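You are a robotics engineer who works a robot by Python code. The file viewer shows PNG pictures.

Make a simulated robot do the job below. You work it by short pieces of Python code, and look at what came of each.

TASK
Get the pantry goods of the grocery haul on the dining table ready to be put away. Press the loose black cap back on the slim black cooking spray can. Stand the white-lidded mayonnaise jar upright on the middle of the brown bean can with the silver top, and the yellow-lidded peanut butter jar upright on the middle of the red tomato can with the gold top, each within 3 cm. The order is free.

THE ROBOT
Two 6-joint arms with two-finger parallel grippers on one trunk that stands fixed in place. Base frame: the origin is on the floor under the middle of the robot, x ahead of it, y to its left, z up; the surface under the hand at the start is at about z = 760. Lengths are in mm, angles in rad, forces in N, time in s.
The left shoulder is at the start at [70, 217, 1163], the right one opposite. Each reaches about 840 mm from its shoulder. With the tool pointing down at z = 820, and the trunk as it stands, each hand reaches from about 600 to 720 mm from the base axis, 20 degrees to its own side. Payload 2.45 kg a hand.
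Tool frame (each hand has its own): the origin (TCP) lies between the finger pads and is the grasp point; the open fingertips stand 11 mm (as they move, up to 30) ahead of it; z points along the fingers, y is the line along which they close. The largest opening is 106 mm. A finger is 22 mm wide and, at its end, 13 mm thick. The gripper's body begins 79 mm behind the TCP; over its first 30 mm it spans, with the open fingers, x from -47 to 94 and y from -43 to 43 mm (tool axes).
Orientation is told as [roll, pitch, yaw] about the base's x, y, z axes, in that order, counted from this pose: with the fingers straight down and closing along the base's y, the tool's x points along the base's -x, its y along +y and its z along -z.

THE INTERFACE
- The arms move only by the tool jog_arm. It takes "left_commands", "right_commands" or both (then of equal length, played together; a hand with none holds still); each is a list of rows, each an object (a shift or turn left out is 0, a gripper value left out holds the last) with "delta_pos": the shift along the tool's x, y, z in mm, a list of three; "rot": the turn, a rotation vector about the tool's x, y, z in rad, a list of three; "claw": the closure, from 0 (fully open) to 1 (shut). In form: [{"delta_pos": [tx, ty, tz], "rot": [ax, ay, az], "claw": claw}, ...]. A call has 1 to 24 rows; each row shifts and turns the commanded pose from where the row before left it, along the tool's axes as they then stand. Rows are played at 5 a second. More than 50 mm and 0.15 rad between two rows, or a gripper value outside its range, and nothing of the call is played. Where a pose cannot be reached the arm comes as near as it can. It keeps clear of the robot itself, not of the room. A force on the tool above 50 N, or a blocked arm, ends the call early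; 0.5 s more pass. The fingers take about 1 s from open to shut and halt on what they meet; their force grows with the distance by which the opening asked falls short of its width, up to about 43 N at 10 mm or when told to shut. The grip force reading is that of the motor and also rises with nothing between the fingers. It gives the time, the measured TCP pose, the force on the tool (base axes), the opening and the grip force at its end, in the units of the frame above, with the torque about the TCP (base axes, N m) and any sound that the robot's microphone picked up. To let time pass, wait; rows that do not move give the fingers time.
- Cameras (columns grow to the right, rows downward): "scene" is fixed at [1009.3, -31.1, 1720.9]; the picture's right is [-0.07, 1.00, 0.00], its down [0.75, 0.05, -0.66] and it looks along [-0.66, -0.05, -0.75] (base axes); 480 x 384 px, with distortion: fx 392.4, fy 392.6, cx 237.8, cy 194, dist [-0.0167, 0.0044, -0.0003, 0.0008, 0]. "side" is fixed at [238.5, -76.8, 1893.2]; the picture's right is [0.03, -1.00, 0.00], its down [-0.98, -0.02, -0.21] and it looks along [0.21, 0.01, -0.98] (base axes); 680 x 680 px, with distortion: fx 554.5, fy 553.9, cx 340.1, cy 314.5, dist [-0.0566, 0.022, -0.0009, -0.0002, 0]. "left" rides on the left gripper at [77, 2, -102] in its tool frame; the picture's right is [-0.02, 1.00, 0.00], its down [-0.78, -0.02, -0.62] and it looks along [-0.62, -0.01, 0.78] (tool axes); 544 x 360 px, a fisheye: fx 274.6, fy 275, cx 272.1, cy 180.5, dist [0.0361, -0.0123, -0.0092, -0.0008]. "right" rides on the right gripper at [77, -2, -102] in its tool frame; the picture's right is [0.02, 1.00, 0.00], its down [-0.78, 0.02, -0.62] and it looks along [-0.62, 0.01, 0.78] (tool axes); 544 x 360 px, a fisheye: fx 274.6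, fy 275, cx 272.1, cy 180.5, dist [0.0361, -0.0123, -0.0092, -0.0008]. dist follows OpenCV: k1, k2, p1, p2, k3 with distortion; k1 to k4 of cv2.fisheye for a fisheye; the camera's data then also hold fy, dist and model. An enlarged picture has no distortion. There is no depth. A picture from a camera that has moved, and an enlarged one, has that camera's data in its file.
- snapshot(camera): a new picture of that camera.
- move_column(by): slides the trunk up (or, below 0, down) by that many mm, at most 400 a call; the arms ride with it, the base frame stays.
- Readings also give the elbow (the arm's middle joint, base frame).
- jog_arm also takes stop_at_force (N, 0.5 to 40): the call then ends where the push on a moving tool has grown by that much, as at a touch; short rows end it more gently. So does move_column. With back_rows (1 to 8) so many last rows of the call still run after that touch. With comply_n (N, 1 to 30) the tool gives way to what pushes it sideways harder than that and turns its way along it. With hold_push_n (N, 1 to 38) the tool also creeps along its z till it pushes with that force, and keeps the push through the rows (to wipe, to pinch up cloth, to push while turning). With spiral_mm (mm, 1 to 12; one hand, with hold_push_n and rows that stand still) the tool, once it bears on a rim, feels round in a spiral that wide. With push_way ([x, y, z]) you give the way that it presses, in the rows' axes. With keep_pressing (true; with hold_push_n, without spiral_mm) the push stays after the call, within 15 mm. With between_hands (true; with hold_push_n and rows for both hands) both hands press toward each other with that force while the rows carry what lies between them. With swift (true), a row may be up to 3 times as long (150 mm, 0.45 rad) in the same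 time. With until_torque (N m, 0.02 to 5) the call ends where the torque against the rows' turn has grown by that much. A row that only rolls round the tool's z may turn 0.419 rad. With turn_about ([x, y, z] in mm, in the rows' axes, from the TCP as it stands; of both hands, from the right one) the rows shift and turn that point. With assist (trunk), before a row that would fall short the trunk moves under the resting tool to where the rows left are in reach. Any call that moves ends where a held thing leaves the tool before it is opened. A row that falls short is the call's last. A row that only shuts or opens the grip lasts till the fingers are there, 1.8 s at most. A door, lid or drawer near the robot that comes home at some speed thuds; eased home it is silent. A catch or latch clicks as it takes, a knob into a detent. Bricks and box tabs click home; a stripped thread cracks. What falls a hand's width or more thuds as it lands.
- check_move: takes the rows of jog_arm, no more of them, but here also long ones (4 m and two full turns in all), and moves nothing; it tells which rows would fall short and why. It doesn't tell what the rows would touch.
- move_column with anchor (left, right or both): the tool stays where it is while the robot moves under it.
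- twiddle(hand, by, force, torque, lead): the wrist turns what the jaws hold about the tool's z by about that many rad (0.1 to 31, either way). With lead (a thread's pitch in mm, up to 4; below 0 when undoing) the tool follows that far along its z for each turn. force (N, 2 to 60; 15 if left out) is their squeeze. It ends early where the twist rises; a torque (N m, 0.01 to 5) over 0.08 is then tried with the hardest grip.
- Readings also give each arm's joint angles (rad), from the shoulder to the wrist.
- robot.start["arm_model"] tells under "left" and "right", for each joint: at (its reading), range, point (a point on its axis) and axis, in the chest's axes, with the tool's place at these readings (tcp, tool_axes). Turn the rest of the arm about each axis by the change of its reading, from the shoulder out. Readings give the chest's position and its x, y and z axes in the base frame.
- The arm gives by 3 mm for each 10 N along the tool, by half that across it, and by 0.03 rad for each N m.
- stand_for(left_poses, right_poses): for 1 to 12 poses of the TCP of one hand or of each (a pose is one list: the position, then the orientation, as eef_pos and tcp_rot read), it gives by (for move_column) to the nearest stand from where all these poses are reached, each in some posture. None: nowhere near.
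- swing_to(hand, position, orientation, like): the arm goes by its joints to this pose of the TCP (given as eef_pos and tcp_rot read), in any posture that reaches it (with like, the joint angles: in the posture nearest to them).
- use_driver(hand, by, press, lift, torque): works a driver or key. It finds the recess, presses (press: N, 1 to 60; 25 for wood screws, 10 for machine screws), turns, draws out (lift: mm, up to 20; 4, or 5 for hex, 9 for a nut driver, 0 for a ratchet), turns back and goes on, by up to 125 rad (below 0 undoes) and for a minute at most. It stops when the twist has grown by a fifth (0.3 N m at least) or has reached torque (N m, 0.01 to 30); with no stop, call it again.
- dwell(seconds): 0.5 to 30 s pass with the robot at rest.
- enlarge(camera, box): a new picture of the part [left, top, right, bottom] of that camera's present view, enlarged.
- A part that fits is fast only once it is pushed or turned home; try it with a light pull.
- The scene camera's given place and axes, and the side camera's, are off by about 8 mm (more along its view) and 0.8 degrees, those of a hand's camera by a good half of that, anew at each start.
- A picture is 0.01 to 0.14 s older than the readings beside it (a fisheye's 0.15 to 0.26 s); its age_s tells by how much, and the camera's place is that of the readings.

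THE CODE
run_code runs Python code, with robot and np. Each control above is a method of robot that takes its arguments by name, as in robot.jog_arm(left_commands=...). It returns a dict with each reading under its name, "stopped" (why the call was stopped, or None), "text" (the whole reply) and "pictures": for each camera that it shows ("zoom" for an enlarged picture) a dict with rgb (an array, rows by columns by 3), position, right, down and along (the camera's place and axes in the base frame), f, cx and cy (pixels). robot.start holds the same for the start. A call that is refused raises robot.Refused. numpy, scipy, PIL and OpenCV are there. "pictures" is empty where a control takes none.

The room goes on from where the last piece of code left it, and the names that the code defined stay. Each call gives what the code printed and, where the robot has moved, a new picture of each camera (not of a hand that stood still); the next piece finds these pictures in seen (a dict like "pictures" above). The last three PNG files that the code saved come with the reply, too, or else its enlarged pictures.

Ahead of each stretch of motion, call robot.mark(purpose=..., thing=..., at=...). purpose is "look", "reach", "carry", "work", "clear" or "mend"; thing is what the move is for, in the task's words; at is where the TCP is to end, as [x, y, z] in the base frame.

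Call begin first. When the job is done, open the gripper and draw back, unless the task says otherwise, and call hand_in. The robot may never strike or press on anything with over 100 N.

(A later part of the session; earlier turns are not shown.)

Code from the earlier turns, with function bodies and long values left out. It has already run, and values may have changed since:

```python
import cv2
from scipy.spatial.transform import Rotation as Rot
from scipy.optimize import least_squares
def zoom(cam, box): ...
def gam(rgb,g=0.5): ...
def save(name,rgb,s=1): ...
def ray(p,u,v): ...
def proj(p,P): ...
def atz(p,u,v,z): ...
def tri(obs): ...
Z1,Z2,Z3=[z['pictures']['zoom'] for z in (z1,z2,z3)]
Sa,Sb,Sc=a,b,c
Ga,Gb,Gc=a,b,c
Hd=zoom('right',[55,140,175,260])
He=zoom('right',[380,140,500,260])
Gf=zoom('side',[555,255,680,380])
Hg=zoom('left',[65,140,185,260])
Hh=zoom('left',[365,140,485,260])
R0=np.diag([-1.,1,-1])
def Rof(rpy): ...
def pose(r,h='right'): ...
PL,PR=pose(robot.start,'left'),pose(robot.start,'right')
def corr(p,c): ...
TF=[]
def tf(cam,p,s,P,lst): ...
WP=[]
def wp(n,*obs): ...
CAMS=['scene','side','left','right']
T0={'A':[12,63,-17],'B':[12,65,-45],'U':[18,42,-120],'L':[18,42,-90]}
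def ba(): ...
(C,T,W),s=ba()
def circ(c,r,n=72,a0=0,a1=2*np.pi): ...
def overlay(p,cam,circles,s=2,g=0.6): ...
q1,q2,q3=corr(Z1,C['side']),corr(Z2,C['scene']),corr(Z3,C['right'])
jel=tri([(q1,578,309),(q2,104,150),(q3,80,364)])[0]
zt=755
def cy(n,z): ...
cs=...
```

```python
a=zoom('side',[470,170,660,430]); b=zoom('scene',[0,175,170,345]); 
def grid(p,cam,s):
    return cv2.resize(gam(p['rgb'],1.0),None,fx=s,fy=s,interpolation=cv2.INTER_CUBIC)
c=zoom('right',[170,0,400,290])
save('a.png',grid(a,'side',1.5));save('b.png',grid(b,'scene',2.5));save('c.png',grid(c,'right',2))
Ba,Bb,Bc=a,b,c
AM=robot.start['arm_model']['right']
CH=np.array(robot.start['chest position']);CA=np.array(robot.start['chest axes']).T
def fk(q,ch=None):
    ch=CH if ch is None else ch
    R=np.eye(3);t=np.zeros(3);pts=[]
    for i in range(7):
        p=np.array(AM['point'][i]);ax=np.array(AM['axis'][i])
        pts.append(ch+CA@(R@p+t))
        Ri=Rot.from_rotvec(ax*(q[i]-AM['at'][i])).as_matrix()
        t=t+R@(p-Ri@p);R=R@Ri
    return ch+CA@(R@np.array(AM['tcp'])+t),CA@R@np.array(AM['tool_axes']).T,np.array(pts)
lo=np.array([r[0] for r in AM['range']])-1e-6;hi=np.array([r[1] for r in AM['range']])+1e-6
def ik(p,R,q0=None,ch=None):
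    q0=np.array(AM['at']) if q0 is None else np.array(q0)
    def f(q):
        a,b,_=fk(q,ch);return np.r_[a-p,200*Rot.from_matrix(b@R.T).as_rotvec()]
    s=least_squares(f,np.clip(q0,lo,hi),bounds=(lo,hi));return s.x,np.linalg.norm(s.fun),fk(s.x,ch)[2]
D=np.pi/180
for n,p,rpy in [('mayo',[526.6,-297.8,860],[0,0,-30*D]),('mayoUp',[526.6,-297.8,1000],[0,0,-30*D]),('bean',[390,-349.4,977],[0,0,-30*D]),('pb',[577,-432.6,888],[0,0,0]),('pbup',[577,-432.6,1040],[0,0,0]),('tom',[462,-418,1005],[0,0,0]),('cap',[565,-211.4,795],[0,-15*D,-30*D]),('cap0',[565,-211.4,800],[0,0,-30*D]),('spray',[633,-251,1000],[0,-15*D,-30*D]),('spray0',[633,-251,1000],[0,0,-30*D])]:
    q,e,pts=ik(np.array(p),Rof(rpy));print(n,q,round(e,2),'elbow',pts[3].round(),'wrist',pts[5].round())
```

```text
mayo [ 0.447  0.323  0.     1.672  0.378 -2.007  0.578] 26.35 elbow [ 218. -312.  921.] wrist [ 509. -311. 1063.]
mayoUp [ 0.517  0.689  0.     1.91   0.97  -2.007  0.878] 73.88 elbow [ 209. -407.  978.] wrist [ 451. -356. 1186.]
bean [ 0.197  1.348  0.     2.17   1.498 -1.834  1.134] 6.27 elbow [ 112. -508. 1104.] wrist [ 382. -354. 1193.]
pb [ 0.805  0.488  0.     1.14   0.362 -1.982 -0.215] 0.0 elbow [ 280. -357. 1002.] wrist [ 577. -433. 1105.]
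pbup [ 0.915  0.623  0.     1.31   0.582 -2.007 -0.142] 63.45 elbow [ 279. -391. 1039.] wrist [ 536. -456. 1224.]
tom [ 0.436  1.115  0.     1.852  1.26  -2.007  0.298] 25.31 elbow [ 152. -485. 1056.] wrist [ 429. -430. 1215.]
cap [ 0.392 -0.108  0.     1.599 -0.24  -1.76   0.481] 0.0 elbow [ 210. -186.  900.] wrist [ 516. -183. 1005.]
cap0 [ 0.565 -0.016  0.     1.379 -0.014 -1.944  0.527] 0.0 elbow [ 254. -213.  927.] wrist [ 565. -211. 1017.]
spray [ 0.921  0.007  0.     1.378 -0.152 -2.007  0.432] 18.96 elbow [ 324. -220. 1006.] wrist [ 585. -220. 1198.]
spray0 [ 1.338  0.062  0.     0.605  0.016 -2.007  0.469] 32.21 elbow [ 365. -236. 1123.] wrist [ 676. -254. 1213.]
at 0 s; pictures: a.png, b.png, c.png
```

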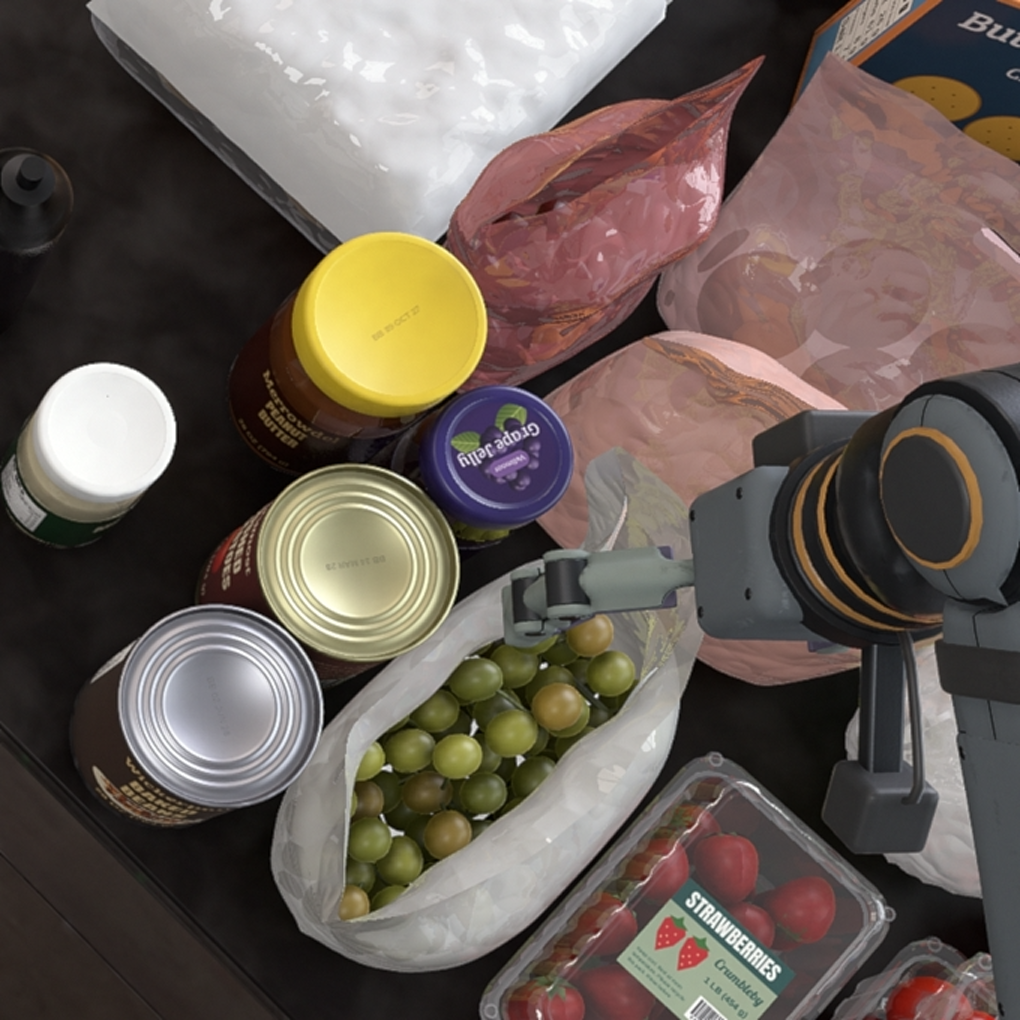

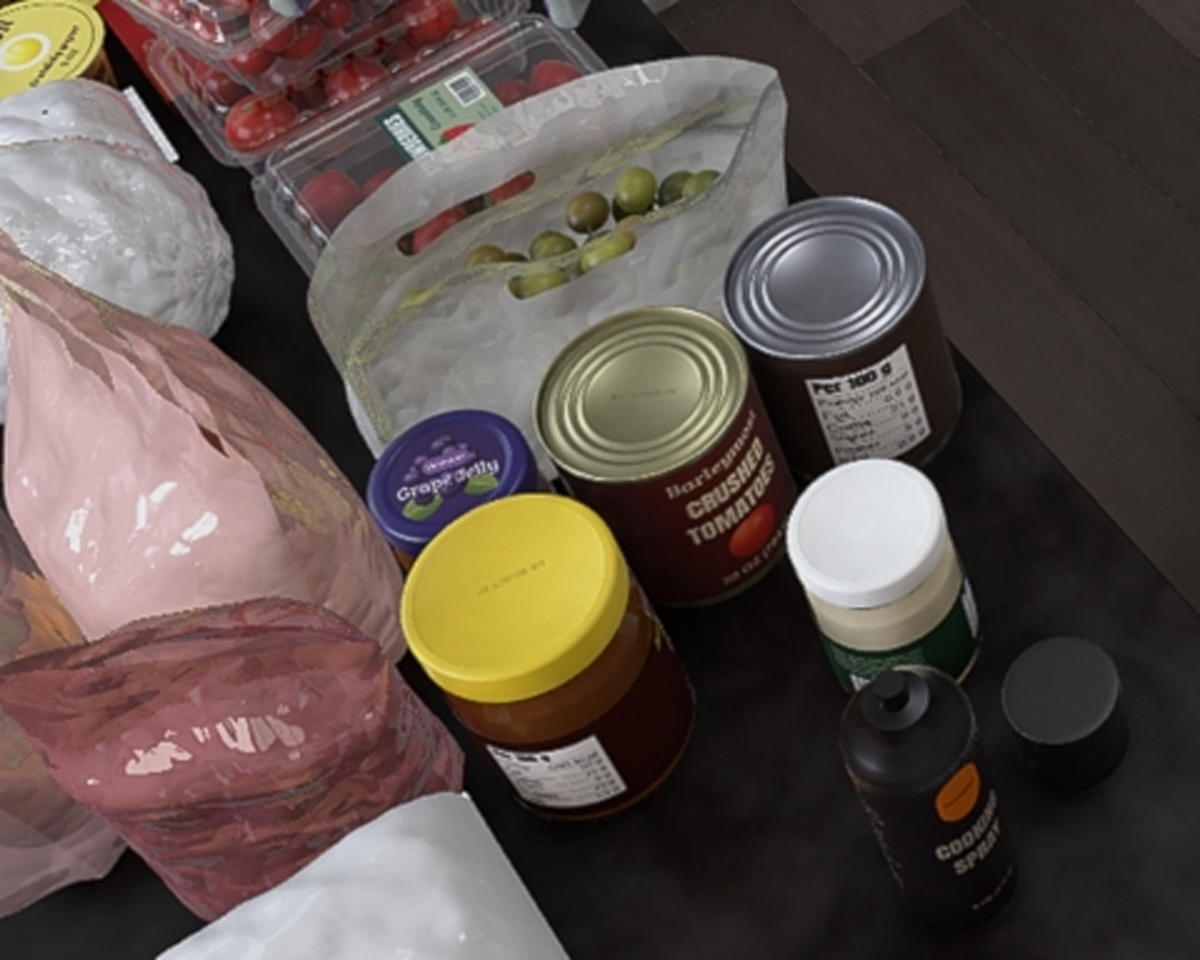

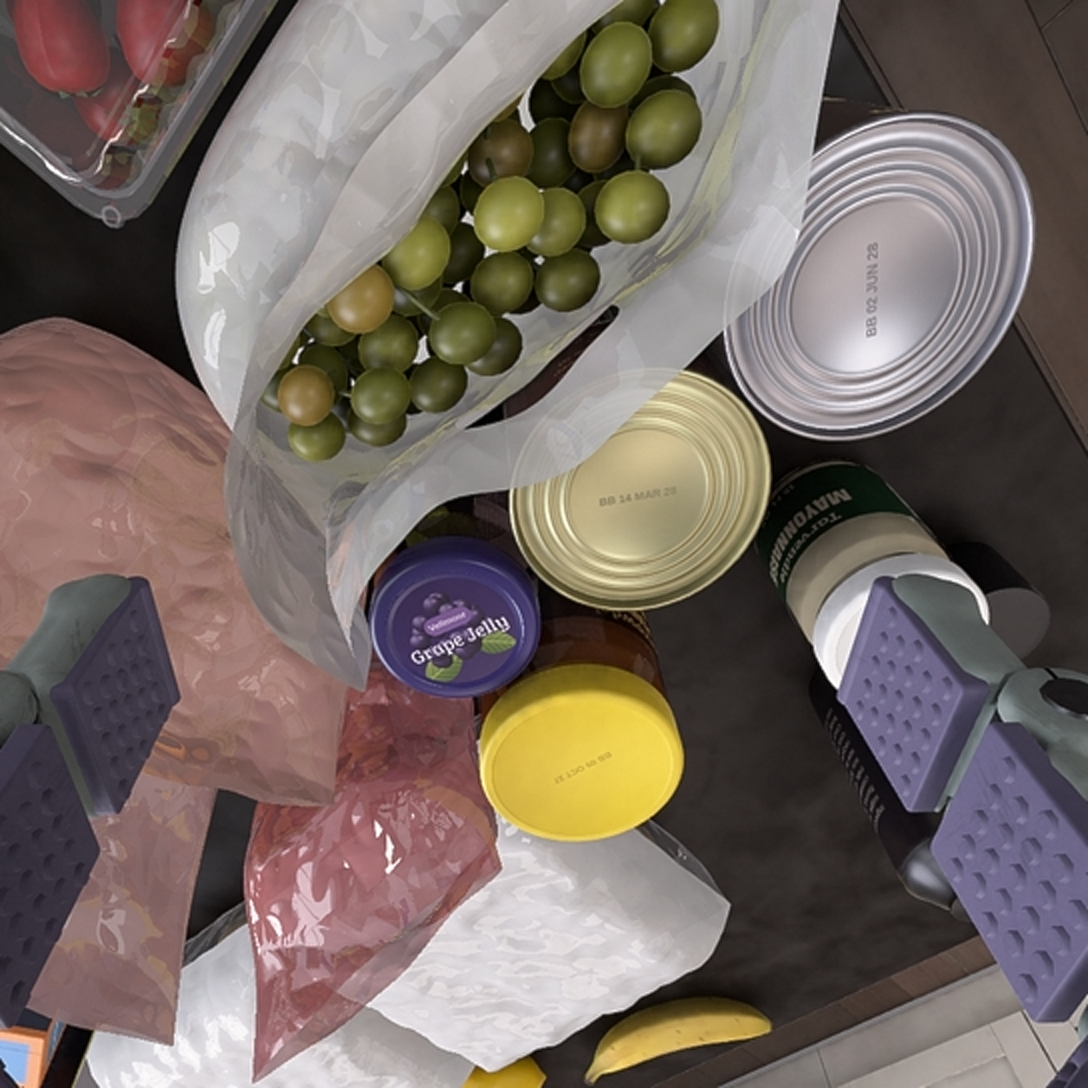

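```python
qa,qb,qc=corr(Ba,C['side']),corr(Bb,C['scene']),corr(Bc,C['right'])
def t3(a=None,b=None,c=None):
    o=[]
    if a:o.append((qa,a[0]/1.5,a[1]/1.5))
    if b:o.append((qb,b[0]/2.5,b[1]/2.5))
    if c:o.append((qc,c[0]/2,c[1]/2))
    return tri(o)
print('flap corner',t3((348,735),None,(798,232)))
print('flap corner',t3((348,735),(728,172),(798,232)))
print('bag end',t3((620,450),None,(362,688)))
print('bag end2',t3((338,918),(775,72)))
print('red tip',t3((763,57),None,(254,1080)))
print('red corner',t3((487,165),(380,648),(500,868)))
print('white corner',t3(None,(465,792),(500,820)))
PS=[('mayo',[526.6,-297.8,860],[0,0,-30*D]),('mayoUp',[526.6,-297.8,1010],[0,0,-30*D]),('bean',[390,-349.4,977],[0,0,-30*D]),('beanUp',[390,-349.4,1040],[0,0,-30*D]),('pb',[577,-432.6,888],[0,0,0]),('pbup',[577,-432.6,1040],[0,0,0]),('tom',[462,-418,1005],[0,0,0]),('tomUp',[462,-418,1060],[0,0,0]),('cap',[565,-211.4,795],[0,-15*D,-30*D]),('capUp',[565,-211.4,1000],[0,-15*D,-30*D]),('spray',[633,-251,1000],[0,-15*D,-30*D]),('sprayD',[633,-251,930],[0,-15*D,-30*D]),('spray0',[633,-251,1000],[0,0,-30*D]),('spray0D',[633,-251,930],[0,0,-30*D])]
for up in (100,150,200,250):
    print('UP',up)
    for n,p,rpy in PS:
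        q,e,pts=ik(np.array(p),Rof(rpy),ch=CH+[0,0,up]);print('  ',n,q.round(2),round(e,1),'elbow',pts[3].round(),'wrist',pts[5].round())
print(robot.stand_for(right_poses=[list(p)+list(r) for n,p,r in PS[:12]])['text'])
```

```text
flap corner (array([ 368.7, -394.2,  919.6]), [2.2, 2.2])
flap corner (array([ 368.1, -393.3,  920.1]), [2.8, 1.9, 2.0])
bag end (array([ 502.8, -517.9,  941.1]), [0.8, 0.8])
bag end2 (array([ 289.1, -391.4,  905.5]), [0.4, 0.4])
red tip (array([ 673.7, -571.6,  990.5]), [0.6, 0.6])
red corner (array([ 631. , -466.3,  924.5]), [14.6, 7.6, 10.1])
white corner (array([ 652.8, -455.3,  852.3]), [12.0, 12.0])
UP 100
   mayo [ 0.4   0.23  0.    1.47  0.22 -1.88  0.5 ] 0.0 elbow [ 211. -284. 1007.] wrist [ 527. -298. 1077.]
   mayoUp [ 0.45  0.45  0.    1.78  0.59 -2.01  0.68] 47.2 elbow [ 213. -347. 1034.] wrist [ 487. -330. 1205.]
   bean [ 0.01  1.07  0.    2.13  1.14 -1.84  1.03] 0.9 elbow [ 101. -479. 1120.] wrist [ 389. -350. 1194.]
   beanUp [ 0.12  1.25  0.    2.16  1.37 -1.84  1.11] 3.2 elbow [ 110. -500. 1174.] wrist [ 386. -352. 1257.]
   pb [ 0.71  0.45  0.    1.    0.34 -1.74 -0.24] 0.0 elbow [ 266. -346. 1078.] wrist [ 577. -433. 1105.]
   pbup [ 0.87  0.51  0.    1.16  0.39 -2.01 -0.21] 19.8 elbow [ 286. -364. 1118.] wrist [ 573. -440. 1247.]
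   tom [ 0.33  0.89  0.    1.77  0.96 -2.    0.18] 5.5 elbow [ 158. -449. 1095.] wrist [ 455. -421. 1221.]
   tomUp [ 0.38  1.02  0.    1.83  1.13 -2.01  0.25] 15.8 elbow [ 155. -471. 1129.] wrist [ 441. -426. 1273.]
   cap [ 0.33 -0.09  0.    1.38 -0.22 -1.48  0.54] 0.0 elbow [ 193. -191.  991.] wrist [ 516. -183. 1005.]
   capUp [ 0.54 -0.13  0.    1.72 -0.29 -2.01  0.42] 4.3 elbow [ 247. -179. 1025.] wrist [ 514. -182. 1207.]
   spray [ 0.75  0.01  0.    1.37 -0.12 -1.89  0.46] 0.0 elbow [ 295. -222. 1065.] wrist [ 584. -223. 1210.]
   sprayD [ 0.66  0.01  0.    1.3  -0.12 -1.73  0.48] 0.0 elbow [ 275. -222. 1045.] wrist [ 584. -223. 1140.]
   spray0 [ 0.94  0.07  0.    1.05  0.04 -1.99  0.49] 0.3 elbow [ 327. -238. 1112.] wrist [ 633. -251. 1217.]
   spray0D [ 0.86  0.07  0.    0.97  0.05 -1.83  0.48] 0.0 elbow [ 314. -237. 1092.] wrist [ 633. -251. 1147.]
UP 150
   mayo [ 0.38  0.2   0.    1.36  0.19 -1.74  0.48] 0.0 elbow [ 204. -278. 1053.] wrist [ 527. -298. 1077.]
   mayoUp [ 0.45  0.32  0.    1.67  0.38 -2.01  0.58] 26.4 elbow [ 218. -312. 1071.] wrist [ 509. -311. 1213.]
   bean [-0.05  0.92  0.    2.08  0.96 -1.82  0.93] 0.4 elbow [  90. -454. 1130.] wrist [ 390. -350. 1194.]
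   beanUp [ 0.03  1.11  0.    2.14  1.19 -1.84  1.05] 1.2 elbow [ 104. -484. 1181.] wrist [ 389. -350. 1257.]
   pb [ 0.7   0.42  0.    0.85  0.31 -1.6  -0.27] 0.0 elbow [ 268. -338. 1124.] wrist [ 577. -433. 1105.]
   pbup [ 0.81  0.49  0.    1.14  0.36 -1.99 -0.21] 0.0 elbow [ 280. -357. 1152.] wrist [ 577. -433. 1257.]
   tom [ 0.27  0.81  0.    1.72  0.84 -1.94  0.12] 0.5 elbow [ 154. -432. 1122.] wrist [ 461. -418. 1222.]
   tomUp [ 0.33  0.9   0.    1.78  0.98 -2.    0.18] 6.3 elbow [ 158. -451. 1148.] wrist [ 454. -421. 1276.]
   cap [ 0.33 -0.08  0.    1.21 -0.21 -1.32  0.57] 0.0 elbow [ 195. -194. 1042.] wrist [ 516. -183. 1005.]
   capUp [ 0.46 -0.12  0.    1.67 -0.26 -1.9   0.45] 0.0 elbow [ 228. -183. 1062.] wrist [ 516. -183. 1210.]
   spray [ 0.68  0.01  0.    1.33 -0.12 -1.78  0.48] 0.0 elbow [ 280. -222. 1100.] wrist [ 584. -223. 1210.]
   sprayD [ 0.61  0.01  0.    1.22 -0.12 -1.6   0.5 ] 0.0 elbow [ 265. -221. 1086.] wrist [ 584. -223. 1140.]
   spray0 [ 0.88  0.07  0.    1.    0.05 -1.88  0.49] 0.0 elbow [ 317. -238. 1146.] wrist [ 633. -251. 1217.]
   spray0D [ 0.84  0.06  0.    0.86  0.04 -1.7   0.48] 0.0 elbow [ 310. -236. 1135.] wrist [ 633. -251. 1147.]
UP 200
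   mayo [ 0.38  0.18  0.    1.2   0.17 -1.59  0.46] 0.0 elbow [ 205. -272. 1101.] wrist [ 527. -298. 1077.]
   mayoUp [ 0.45  0.25  0.    1.56  0.25 -2.01  0.52] 1.0 elbow [ 222. -290. 1116.] wrist [ 526. -298. 1226.]
   bean [-0.1   0.77  0.    2.    0.79 -1.78  0.82] 0.1 elbow [  78. -424. 1147.] wrist [ 390. -350. 1194.]
   beanUp [-0.04  0.96  0.    2.09  1.01 -1.83  0.96] 0.5 elbow [  93. -461. 1190.] wrist [ 389. -350. 1257.]
   pb [ 0.75  0.38  0.    0.63  0.28 -1.42 -0.31] 0.3 elbow [ 279. -329. 1181.] wrist [ 577. -432. 1105.]
   pbup [ 0.74  0.47  0.    1.09  0.36 -1.87 -0.22] 0.0 elbow [ 271. -353. 1188.] wrist [ 577. -433. 1257.]
   tom [ 0.22  0.74  0.    1.66  0.75 -1.85  0.06] 0.0 elbow [ 146. -417. 1154.] wrist [ 462. -418. 1222.]
   tomUp [ 0.28  0.81  0.    1.73  0.85 -1.95  0.12] 0.7 elbow [ 155. -433. 1174.] wrist [ 461. -418. 1277.]
   cap [ 0.38 -0.07  0.    0.99 -0.22 -1.15  0.61] 0.0 elbow [ 207. -197. 1097.] wrist [ 516. -183. 1005.]
   capUp [ 0.4  -0.11  0.    1.61 -0.24 -1.77  0.48] 0.0 elbow [ 211. -185. 1101.] wrist [ 516. -183. 1210.]
   spray [ 0.63  0.01  0.    1.25 -0.12 -1.65  0.49] 0.0 elbow [ 268. -221. 1139.] wrist [ 584. -223. 1210.]
   sprayD [ 0.59  0.01  0.    1.09 -0.12 -1.46  0.52] 0.0 elbow [ 261. -221. 1133.] wrist [ 584. -223. 1140.]
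   spray0 [ 0.84  0.06  0.    0.91  0.04 -1.76  0.48] 0.0 elbow [ 311. -237. 1187.] wrist [ 633. -251. 1217.]
   spray0D [ 0.85  0.06  0.    0.68  0.04 -1.53  0.48] 0.1 elbow [ 312. -235. 1189.] wrist [ 633. -251. 1147.]
UP 250
   mayo [ 0.41  0.16  0.    1.    0.15 -1.42  0.44] 0.0 elbow [ 214. -266. 1155.] wrist [ 527. -298. 1077.]
   mayoUp [ 0.4   0.23  0.    1.47  0.22 -1.88  0.5 ] 0.0 elbow [ 211. -284. 1157.] wrist [ 527. -298. 1227.]
   bean [-0.12  0.64  0.    1.9   0.64 -1.71  0.72] 0.0 elbow [  70. -395. 1172.] wrist [ 390. -349. 1194.]
   beanUp [-0.09  0.81  0.    2.02  0.83 -1.79  0.85] 0.2 elbow [  81. -432. 1205.] wrist [ 390. -350. 1257.]
   pb [ 0.8   0.35  0.    0.4   0.26 -1.21 -0.34] 8.6 elbow [ 290. -321. 1239.] wrist [ 566. -428. 1108.]
   pbup [ 0.71  0.45  0.    1.    0.34 -1.75 -0.24] 0.0 elbow [ 266. -346. 1228.] wrist [ 577. -433. 1257.]
   tom [ 0.18  0.66  0.    1.57  0.66 -1.75  0.  ] 0.0 elbow [ 141. -400. 1187.] wrist [ 462. -418. 1222.]
   tomUp [ 0.22  0.74  0.    1.67  0.76 -1.86  0.07] 0.0 elbow [ 146. -419. 1205.] wrist [ 462. -418. 1277.]
   cap [ 0.49 -0.06  0.    0.66 -0.23 -0.93  0.67] 0.0 elbow [ 235. -200. 1164.] wrist [ 516. -183. 1005.]
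   capUp [ 0.35 -0.1   0.    1.51 -0.23 -1.64  0.51] 0.0 elbow [ 199. -188. 1145.] wrist [ 516. -183. 1210.]
   spray [ 0.6   0.01  0.    1.15 -0.12 -1.52  0.51] 0.0 elbow [ 262. -221. 1183.] wrist [ 584. -223. 1210.]
   sprayD [ 0.61  0.01  0.    0.91 -0.12 -1.29  0.54] 0.0 elbow [ 264. -221. 1185.] wrist [ 584. -223. 1140.]
   spray0 [ 0.84  0.06  0.    0.77  0.04 -1.6   0.48] 0.0 elbow [ 310. -236. 1236.] wrist [ 633. -251. 1217.]
   spray0D [ 0.88  0.06  0.    0.48  0.04 -1.34  0.47] 5.4 elbow [ 317. -234. 1245.] wrist [ 625. -251. 1149.]
by: None
at 0 s; pictures: scene, side
```

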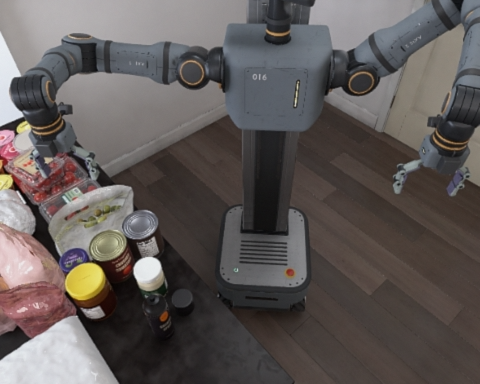

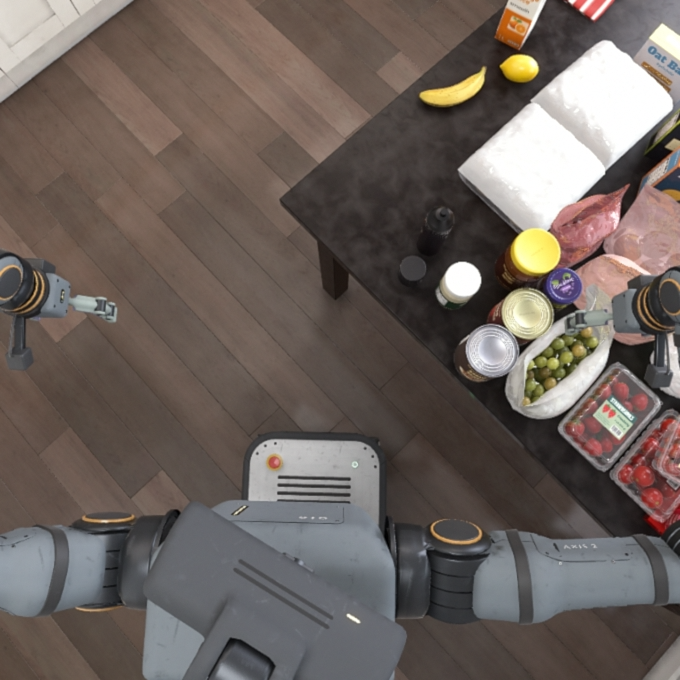

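```python
for n,p,r in PS:
    print(n,robot.stand_for(right_poses=[list(p)+list(r)])['text'])
print('red corner',t3((462,238),(380,648),(500,868)), t3(None,(380,648),(500,868)), t3((462,238),None,(500,868)))
# flap's top edge: match curves between side and hand camera
def dens(P,n=40):
    P=np.array(P,float);return np.vstack([np.linspace(P[i],P[i+1],n,endpoint=False) for i in range(len(P)-1)])
sd=dens([(348,735),(365,712),(400,685),(445,655),(500,615),(560,575),(600,545),(625,505),(620,450)])
for c in [(798,232),(770,285),(720,335),(670,385),(620,430),(575,470),(510,490),(440,505),(385,555)]:
    best=min((t3(tuple(a),None,c) for a in sd),key=lambda t:t[1][0]);X=best[0]
    print(c,best,'d tom',np.hypot(*(X-W['tom'])[:2]).round(),'d bean',np.hypot(*(X-W['bean'])[:2]).round(), (proj(qb,X)*2.5).round())
```

```text
mayo by: 100.0
mayoUp by: 200.0
bean by: 0.0
beanUp by: 0.0
pb by: 0.0
pbup by: 200.0
tom by: 0.0
tomUp by: 0.0
cap by: 0.0
capUp by: 200.0
spray by: 100.0
sprayD by: 0.0
spray0 by: 100.0
spray0D by: 100.0
red corner (array([ 618.4, -465.7,  916.6]), [7.1, 2.5, 4.9]) (array([ 621.3, -467.3,  919.1]), [0.9, 0.9]) (array([ 614.3, -463.9,  920.9]), [5.7, 5.7])
(798, 232) (array([ 368.7, -394.2,  919.6]), [2.2, 2.2]) d tom 97.0 d bean 50.0 [[722. 175.]]
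(770, 285) (array([ 378.8, -399.8,  922.5]), [0.0, 0.0]) d tom 85.0 d bean 52.0 [[703. 187.]]
(720, 335) (array([ 390.4, -412.5,  927.8]), [0.1, 0.1]) d tom 72.0 d bean 63.0 [[667. 197.]]
(670, 385) (array([ 401. , -426.4,  937.3]), [0.1, 0.1]) d tom 62.0 d bean 78.0 [[626. 201.]]
(620, 430) (array([ 411.2, -440. ,  944.3]), [0.0, 0.0]) d tom 56.0 d bean 93.0 [[586. 207.]]
(575, 470) (array([ 420.7, -452.1,  949.3]), [0.1, 0.1]) d tom 54.0 d bean 107.0 [[551. 215.]]
(510, 490) (array([ 431.7, -469.6,  938.3]), [0.0, 0.0]) d tom 60.0 d bean 127.0 [[512. 247.]]
(440, 505) (array([ 445. , -491.2,  920.7]), [0.0, 0.0]) d tom 75.0 d bean 152.0 [[468. 292.]]
(385, 555) (array([ 459.1, -509. ,  928.1]), [0.1, 0.1]) d tom 91.0 d bean 174.0 [[414. 305.]]
at 0 s; pictures: scene, side
```

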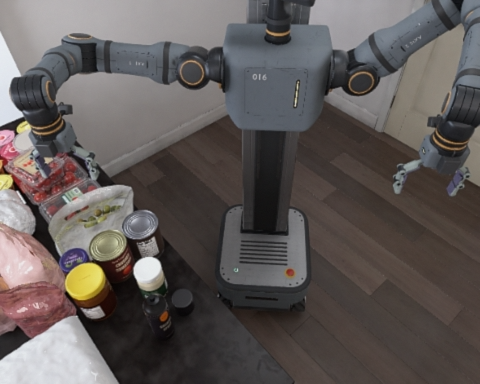

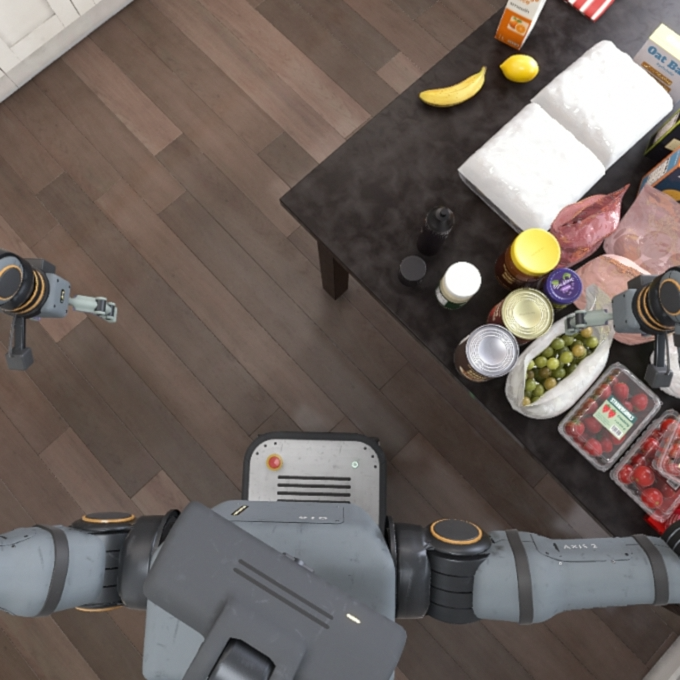

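```python
from matplotlib.path import Path
```

```text
Traceback (most recent call last):
  File "code10", line 2, in <module>
    from matplotlib.path import Path
ModuleNotFoundError: No module named 'matplotlib'
at 0 s; pictures: none, as the robot has not moved
```

```python
def inside(poly,uv):
    m=np.zeros((1400,1400),np.uint8);cv2.fillPoly(m,[np.array(poly,np.int32)+100],1)
    i=np.clip(np.round(uv).astype(int)+100,0,1399);return m[i[:,1],i[:,0]]>0
G=np.stack(np.meshgrid(np.arange(540,740,3.),np.arange(-640,-420,3.),np.arange(756,1000,3.),indexing='ij'),-1).reshape(-1,3)
ka=inside([(400,260),(447,225),(460,200),(487,165),(540,135),(600,108),(670,100),(763,57),(730,130),(720,220),(665,265),(630,320),(570,365),(500,388),(440,400)],proj(qa,G)*1.5)
kb=inside([(-80,660),(0,665),(100,640),(170,612),(280,597),(340,620),(380,648),(420,700),(462,745),(465,792),(400,880),(205,930),(150,860),(100,815),(30,740)],proj(qb,G)*2.5)
kc=inside([(350,690),(385,640),(490,690),(500,868),(430,940),(254,1080),(245,880),(262,800),(300,700)],proj(qc,G)*2)
RED=G[ka&kb&kc]
def cylpts(c,r,z0,z1):
    return np.vstack([circ([c[0],c[1],z],r,48) for z in np.arange(z1,z0,-4.)]+[circ([c[0],c[1],z1],rr,32) for rr in np.arange(2,r,6.)])
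OB={'red':RED,'jel':cylpts(jel,34,755,884),'tom':cylpts(W['tom'],50,755,873),'bean':cylpts(W['bean'],50,755,873),'pb':cylpts(W['pb'],45.5,755,900),'mayo':cylpts(W['mayo'],36,755,872),'spray':np.vstack([cylpts(W['cup'],26.5,755,906),cylpts(W['cup'],13,906,927),cylpts(W['cup'],6,927,940)]),'cap':cylpts(W['cap'],26,755,806)}
def boxes(op):
    h=op/2;B=[([-47,-43,-200],[40,43,-79]),([40,-18,-130],[97,18,-79])]
    tip=11 if op>100 else 26
    for s in (1,-1):
        for (x,y0,y1,z0,z1) in [(11,h,h+15,-10,tip),(13,h,h+24,-65,tip-20),(12,20,max(h+10,40),-85,-55)]:
            ys=sorted([s*y0,s*y1]);B.append(([-x,ys[0],z0],[x,ys[1],z1]))
    return B
def clear(p,R,op,skip=()):
    out={}
    for n,P in OB.items():
        if n in skip: continue
        L=(P-p)@R
        out[n]=round(float(min(np.linalg.norm(np.maximum(0,np.maximum(np.array(a)-L,L-np.array(b))),axis=1).min() for a,b in boxes(op))))
    return {k:v for k,v in out.items() if v<60}
for y in range(-90,91,15):
    print(y,'PB',clear(np.array([577,-432.6,888]),Rof([0,0,y*D]),106,['pb']),' MAYO',clear(np.array([526.6,-297.8,866]),Rof([0,0,y*D]),92,['mayo']))
for y in (-60,-45,-30,-15,0):
  for t in (0,10,15,20):
    print(y,t,'CAP',clear(np.array([565,-211.4,798]),Rof([0,-t*D,y*D]),72,['cap']))
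```

```text
-90 PB {'red': 21, 'jel': 11, 'tom': 4}  MAYO {'tom': 57, 'bean': 27, 'spray': 23}
-75 PB {'red': 27, 'jel': 0, 'tom': 5}  MAYO {'tom': 39, 'bean': 26, 'spray': 19, 'cap': 50}
-60 PB {'red': 31, 'jel': 0, 'tom': 14}  MAYO {'tom': 24, 'bean': 25, 'spray': 19, 'cap': 40}
-45 PB {'red': 31, 'jel': 0, 'tom': 31}  MAYO {'tom': 16, 'bean': 29, 'spray': 22, 'cap': 35}
-30 PB {'red': 26, 'jel': 0, 'tom': 46}  MAYO {'tom': 16, 'bean': 41, 'pb': 55, 'spray': 34, 'cap': 35}
-15 PB {'red': 19, 'jel': 1, 'mayo': 52}  MAYO {'tom': 15, 'bean': 57, 'pb': 40, 'spray': 44, 'cap': 35}
0 PB {'red': 6, 'jel': 18, 'mayo': 41}  MAYO {'tom': 22, 'pb': 29, 'spray': 50, 'cap': 36}
15 PB {'red': 0, 'jel': 32, 'tom': 47, 'mayo': 39}  MAYO {'tom': 35, 'pb': 28, 'spray': 57, 'cap': 42}
30 PB {'red': 0, 'jel': 46, 'tom': 31, 'mayo': 39}  MAYO {'tom': 53, 'pb': 27, 'spray': 57, 'cap': 52}
45 PB {'red': 0, 'jel': 53, 'tom': 15, 'mayo': 43}  MAYO {'pb': 31, 'spray': 52}
60 PB {'red': 0, 'jel': 39, 'tom': 5, 'mayo': 56}  MAYO {'bean': 53, 'pb': 43, 'spray': 44}
75 PB {'red': 5, 'jel': 25, 'tom': 4}  MAYO {'bean': 37, 'pb': 51, 'spray': 37}
90 PB {'red': 23, 'jel': 11, 'tom': 4}  MAYO {'tom': 57, 'bean': 27, 'pb': 45, 'spray': 23}
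-60 0 CAP {'mayo': 5, 'spray': 0}
-60 10 CAP {'mayo': 9, 'spray': 10}
-60 15 CAP {'mayo': 9, 'spray': 17}
-60 20 CAP {'mayo': 9, 'spray': 23}
-45 0 CAP {'mayo': 0, 'spray': 3}
-45 10 CAP {'mayo': 0, 'spray': 17}
-45 15 CAP {'mayo': 0, 'spray': 25}
-45 20 CAP {'mayo': 0, 'spray': 33}
-30 0 CAP {'mayo': 0, 'spray': 5}
-30 10 CAP {'mayo': 0, 'spray': 20}
-30 15 CAP {'mayo': 0, 'spray': 28}
-30 20 CAP {'mayo': 0, 'spray': 35}
-15 0 CAP {'mayo': 0, 'spray': 3}
-15 10 CAP {'mayo': 0, 'spray': 17}
-15 15 CAP {'mayo': 0, 'spray': 25}
-15 20 CAP {'mayo': 0, 'spray': 32}
0 0 CAP {'mayo': 1, 'spray': 0}
0 10 CAP {'mayo': 0, 'spray': 9}
0 15 CAP {'mayo': 0, 'spray': 17}
0 20 CAP {'mayo': 0, 'spray': 23}
at 0 s; pictures: none, as the robot has not moved
```

```python
from scipy.spatial.transform import Slerp
IDX=[0,1,3,4,5,6]
def ik(p,R,q0=None,ch=None):
    q0=np.array([.4,.3,0,1.5,.3,-1.6,.4]) if q0 is None else np.array(q0)
    def full(x):
        q=np.zeros(7);q[IDX]=x;return q
    def f(x):
        a,b,_=fk(full(x),ch);return np.r_[a-p,200*Rot.from_matrix(b@R.T).as_rotvec()]
    s=least_squares(f,np.clip(q0,lo,hi)[IDX],bounds=(lo[IDX],hi[IDX]));return full(s.x),np.linalg.norm(s.fun),fk(full(s.x),ch)[2]
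RM=Rof([0,-10*D,-5*D]);RC=Rof([0,-10*D,-30*D])
PS=[('start',PR[0],PR[1]),('mayo',[526.6,-297.8,870],RM),('mayoUp',[526.6,-297.8,1010],RM),('bean',[390,-349.4,985],RM),('beanUp',[390,-349.4,1040],RM),('pb',[577,-432.6,892],RM),('pbup',[577,-432.6,1040],RM),('tom',[462,-418,1008],RM),('tomUp',[462,-418,1060],RM),('cap',[565,-211.4,798],RC),('capUp',[565,-211.4,1010],RC),('spray',[633,-251,1010],RC),('sprayD',[633,-251,930],RC)]
ok=True
for n,p,R in PS:
    q,e,pts=ik(np.array(p),R,ch=CH+[0,0,180]);print('  ',n,q.round(2),round(e,1),'elbow',pts[3].round(),'wrist',pts[5].round()); ok&=e<.5
def brief(r):
    print('t',r['clock'],'stop',r['stopped'],'pos',r['right_eef_pos'],'rot',r['right_tcp_rot'],'F',r['right_contact_force'],'T',r['right_wrist_torque'],'open',r['right_opening'],'grip',r['right_finger_force'])
if ok:
    robot.mark(purpose='reach',thing='white-lidded mayonnaise jar',at=[526.6,-297.8,870])
    r=robot.move_column(by=180,anchor='right');print(r['text'])
```

```text
start [-0.15  1.57  0.    1.8   1.54 -1.47  0.23] 11.2 elbow [  99. -515. 1338.] wrist [ 416. -472. 1292.]
   mayo [ 0.23  0.22  0.    1.48  0.2  -1.54  0.07] 0.0 elbow [ 166. -282. 1067.] wrist [ 489. -295. 1084.]
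   mayoUp [ 0.35  0.29  0.    1.75  0.29 -1.93  0.14] 0.0 elbow [ 196. -303. 1086.] wrist [ 489. -295. 1224.]
   bean [-0.29  1.16  0.    2.17  0.97 -1.4   0.64] 0.0 elbow [  64. -491. 1221.] wrist [ 352. -346. 1199.]
   beanUp [-0.3   1.57  0.    2.23  1.26 -1.23  0.8 ] 5.6 elbow [  98. -515. 1334.] wrist [ 359. -342. 1253.]
   pb [ 0.51  0.45  0.    1.04  0.41 -1.43 -0.14] 0.0 elbow [ 227. -347. 1124.] wrist [ 539. -429. 1106.]
   pbup [ 0.6   0.56  0.    1.34  0.5  -1.8  -0.04] 0.0 elbow [ 237. -375. 1151.] wrist [ 539. -429. 1254.]
   tom [ 0.05  0.96  0.    1.84  0.93 -1.61  0.3 ] 0.0 elbow [ 108. -461. 1173.] wrist [ 424. -415. 1222.]
   tomUp [ 0.11  1.07  0.    1.89  1.06 -1.67  0.36] 0.0 elbow [ 115. -479. 1204.] wrist [ 424. -415. 1274.]
   cap [ 0.42 -0.05  0.    1.03 -0.14 -1.29  0.57] 0.0 elbow [ 217. -202. 1083.] wrist [ 532. -193. 1012.]
   capUp [ 0.49 -0.08  0.    1.58 -0.17 -1.92  0.48] 0.0 elbow [ 235. -195. 1095.] wrist [ 532. -193. 1224.]
   spray [ 0.72  0.03  0.    1.21 -0.06 -1.78  0.49] 0.0 elbow [ 288. -228. 1139.] wrist [ 600. -232. 1224.]
   sprayD [ 0.67  0.03  0.    1.05 -0.06 -1.56  0.5 ] 0.0 elbow [ 277. -227. 1127.] wrist [ 600. -232. 1144.]
at 0 s; pictures: none, as the robot has not moved
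```

```python
RM=Rof([0,-5*D,-5*D]);RP=Rof([0,-10*D,-5*D])
ch=CH+[0,0,200]
PS=[('mayoPre',[521,-297.3,945],RM),('mayo',[526.6,-297.8,870],RM),('mayoUp',[520,-297.8,1010],RM),('bean',[390,-349.4,985],RM),('beanUp',[390,-349.4,1040],RM),('pb',[577,-432.6,892],RP),('pbup',[577,-432.6,1040],RP),('tom',[462,-418,1008],RP),('tomUp',[462,-418,1060],RP),('cap',[565,-211.4,798],RC),('capUp',[565,-211.4,1010],RC),('spray',[633,-251,1010],RC),('sprayD',[633,-251,930],RC)]
for n,p,R in PS:
    q,e,pts=ik(np.array(p),R,ch=ch);print('  ',n,q.round(2),round(e,1),'elbow',pts[3].round(),'wrist',pts[5].round())
qg=ik(np.array(PS[0][1]),RM,ch=ch)[0];qs=np.array(AM['at'])
for t in np.linspace(0,1,11):
    p,R,pts=fk(qs+(qg-qs)*t,ch);print(p.round(),(Rot.from_matrix(R@R0.T).as_euler('xyz')/D).round(),pts[3].round(),clear(p,R,106))
print(clear(np.array([577,-432.6,892]),RP,106,['pb']),clear(np.array([526.6,-297.8,870]),RM,106,['mayo']))
```

```text
mayoPre [ 0.31  0.24  0.    1.56  0.23 -1.78  0.08] 0.0 elbow [ 185. -288. 1096.] wrist [ 502. -296. 1161.]
   mayo [ 0.3   0.2   0.    1.33  0.18 -1.55  0.04] 0.0 elbow [ 185. -276. 1093.] wrist [ 508. -296. 1086.]
   mayoUp [ 0.37  0.27  0.    1.67  0.27 -1.95  0.11] 0.0 elbow [ 201. -297. 1106.] wrist [ 501. -296. 1226.]
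   bean [-0.18  0.9   0.    2.08  0.85 -1.63  0.48] 0.0 elbow [  65. -450. 1175.] wrist [ 371. -348. 1201.]
   beanUp [-0.15  1.14  0.    2.16  1.08 -1.6   0.62] 0.0 elbow [  80. -488. 1236.] wrist [ 371. -348. 1256.]
   pb [ 0.52  0.43  0.    0.97  0.4  -1.37 -0.15] 0.0 elbow [ 230. -343. 1143.] wrist [ 539. -429. 1106.]
   pbup [ 0.58  0.55  0.    1.32  0.49 -1.75 -0.05] 0.0 elbow [ 233. -372. 1166.] wrist [ 539. -429. 1254.]
   tom [ 0.03  0.91  0.    1.81  0.88 -1.58  0.28] 0.0 elbow [ 106. -453. 1181.] wrist [ 424. -415. 1222.]
   tomUp [ 0.08  1.03  0.    1.87  1.01 -1.64  0.34] 0.0 elbow [ 112. -473. 1213.] wrist [ 424. -415. 1274.]
   cap [ 0.44 -0.05  0.    0.93 -0.14 -1.22  0.58] 0.0 elbow [ 223. -203. 1106.] wrist [ 532. -193. 1012.]
   capUp [ 0.46 -0.08  0.    1.55 -0.17 -1.87  0.49] 0.0 elbow [ 229. -195. 1111.] wrist [ 532. -193. 1224.]
   spray [ 0.7   0.03  0.    1.18 -0.06 -1.73  0.49] 0.0 elbow [ 284. -227. 1154.] wrist [ 600. -232. 1224.]
   sprayD [ 0.67  0.03  0.    0.99 -0.06 -1.5   0.51] 0.0 elbow [ 277. -226. 1147.] wrist [ 600. -232. 1144.]
[ 397. -474. 1277.] [-0. -0.  0.] [  87. -513. 1406.] {}
[ 416. -483. 1242.] [ 0. -2. -0.] [ 100. -515. 1364.] {}
[ 435. -486. 1205.] [ 0. -4. -1.] [ 113. -511. 1323.] {}
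[ 453. -483. 1167.] [ 1. -5. -2.] [ 125. -500. 1283.] {}
[ 469. -474. 1129.] [ 1. -6. -3.] [ 137. -484. 1245.] {}
[ 483. -459. 1091.] [ 1. -7. -4.] [ 148. -462. 1210.] {}
[ 495. -437. 1055.] [ 1. -7. -4.] [ 158. -435. 1177.] {}
[ 505. -410. 1021.] [ 1. -7. -5.] [ 167. -403. 1150.] {}
[ 513. -377.  991.] [ 1. -6. -5.] [ 175. -368. 1126.] {}
[ 518. -339.  965.] [ 0. -6. -5.] [ 181. -329. 1108.] {'pb': 57}
[ 521. -297.  945.] [-0. -5. -5.] [ 185. -288. 1096.] {'pb': 51}
{'red': 11, 'jel': 13, 'mayo': 44} {'tom': 13, 'pb': 27, 'spray': 57, 'cap': 54}
at 0 s; pictures: none, as the robot has not moved
```

```python
RM=Rof([0,-5*D,0])
robot.mark(purpose='reach',thing='white-lidded mayonnaise jar',at=[526.6,-297.8,870])
r=robot.move_column(by=200);print(r['text'])
qg=ik(np.array([521,-297.8,965]),RM,ch=ch)[0]
r=robot.swing_to(hand='right',position=[521,-297.8,965],orientation=[0,-5*D,0],like=[float(x) for x in qg]);print(r['text'])
P1=pose(r)
```

```text
clock: 2.9
left_eef_pos: [402.3, 337.4, 1276.6]
left_tcp_rot: [0.0, 0.003, 0.0]
left_contact_force: [-0.2, 0.7, 0.5]
left_wrist_torque: [0.0, -0.02, 0.02]
left_opening: 105.8
left_finger_force: 0.1
left_joint angles: [0.003, 2.396, 0.0, 2.04, 2.342, -1.236, 0.332]
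left_elbow: [99.0, 417.3, 1581.9]
right_eef_pos: [399.6, -473.7, 1274.4]
right_tcp_rot: [0.003, 0.004, 0.001]
right_contact_force: [0.5, 0.4, -0.5]
right_wrist_torque: [0.01, 0.01, 0.0]
right_opening: 106.2
right_finger_force: 0.0
right_joint angles: [0.29, 1.691, 0.0, 1.782, 1.751, -1.829, 0.218]
right_elbow: [88.2, -513.8, 1405.4]
trunk travel left (down, up): [-835.0, 105.0]
chest position: [3.1, -0.9, 1363.2]
chest axes: [[1.0, 0.0, -0.0022], [0.0, 1.0, 0.0006], [0.0022, -0.0006, 1.0]]
clock: 6.7
left_eef_pos: [403.0, 338.9, 1278.9]
left_tcp_rot: [0.0, 0.003, 0.0]
left_contact_force: [0.5, -0.1, -0.4]
left_wrist_torque: [-0.01, -0.04, -0.02]
left_opening: 105.8
left_finger_force: 0.1
left_joint angles: [0.01, 2.398, 0.0, 2.04, 2.344, -1.239, 0.33]
left_elbow: [90.4, 418.2, 1583.1]
right_eef_pos: [520.4, -298.8, 964.0]
right_tcp_rot: [0.002, -0.089, -0.001]
right_contact_force: [1.2, 0.2, -0.9]
right_wrist_torque: [0.01, -0.01, -0.03]
right_opening: 106.2
right_finger_force: 0.0
right_joint angles: [0.311, 0.265, 0.0, 1.613, 0.271, -1.831, 0.014]
right_elbow: [186.6, -294.5, 1100.1]
trunk travel left (down, up): [-835.0, 105.0]
chest position: [3.1, -0.4, 1362.6]
chest axes: [[1.0, 0.0, -0.0024], [0.0, 1.0, -0.0003], [0.0024, 0.0003, 1.0]]
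at 7 s; pictures: scene, right, left, side
```

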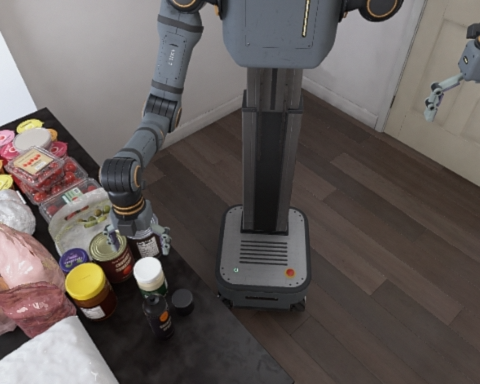

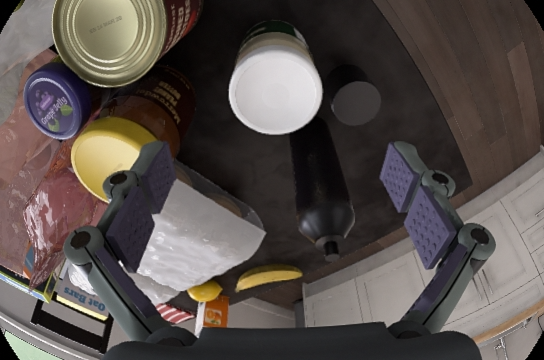

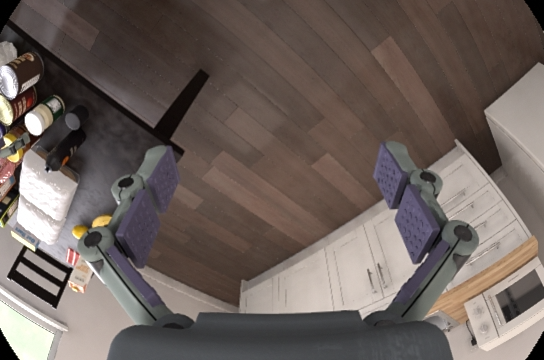

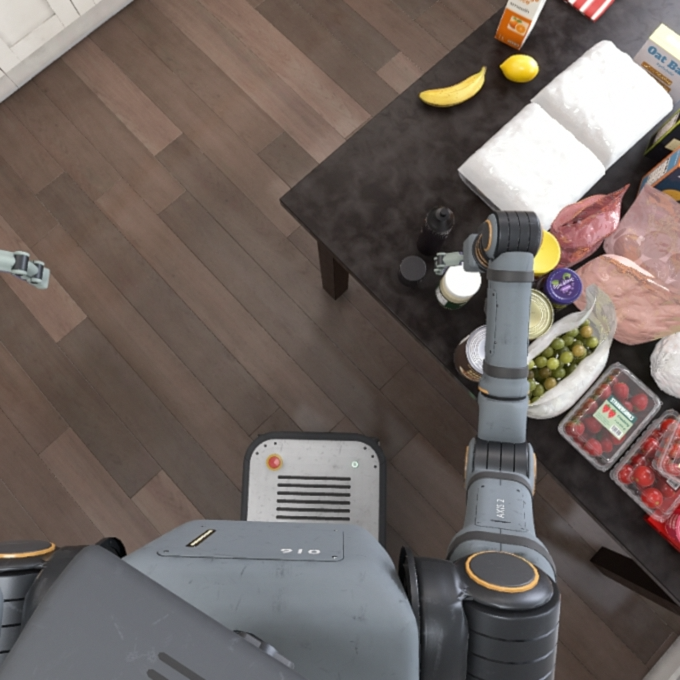

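```python
H1=seen['right']
H1a=zoom('right',[220,10,390,150]);H1b=zoom('right',[275,175,375,275]);S1=zoom('scene',[95,195,195,275])
cs=[(cy('tom',871),49.5),(W['pb'],44.5),(cy('pb',882),44.5),(W['mayo'],33.5),(cy('mayo',856),33.5),(cy('mayo',zt),34),(W['cap'],26),(cy('cap',zt),26),(cy('cup',904),26),(cy('cup',zt),26),(W['cup'],13),(W['noz'],6),(jel,33)]
save('a.png',overlay(H1,'right',cs,2.4));save('b.png',np.hstack([overlay(H1a,'right',cs,1.4),overlay(H1b,'right',cs,1.4)]));save('c.png',gam(S1['rgb'],.8),2)
```

```text
at 7 s; pictures: a.png, b.png, c.png
```

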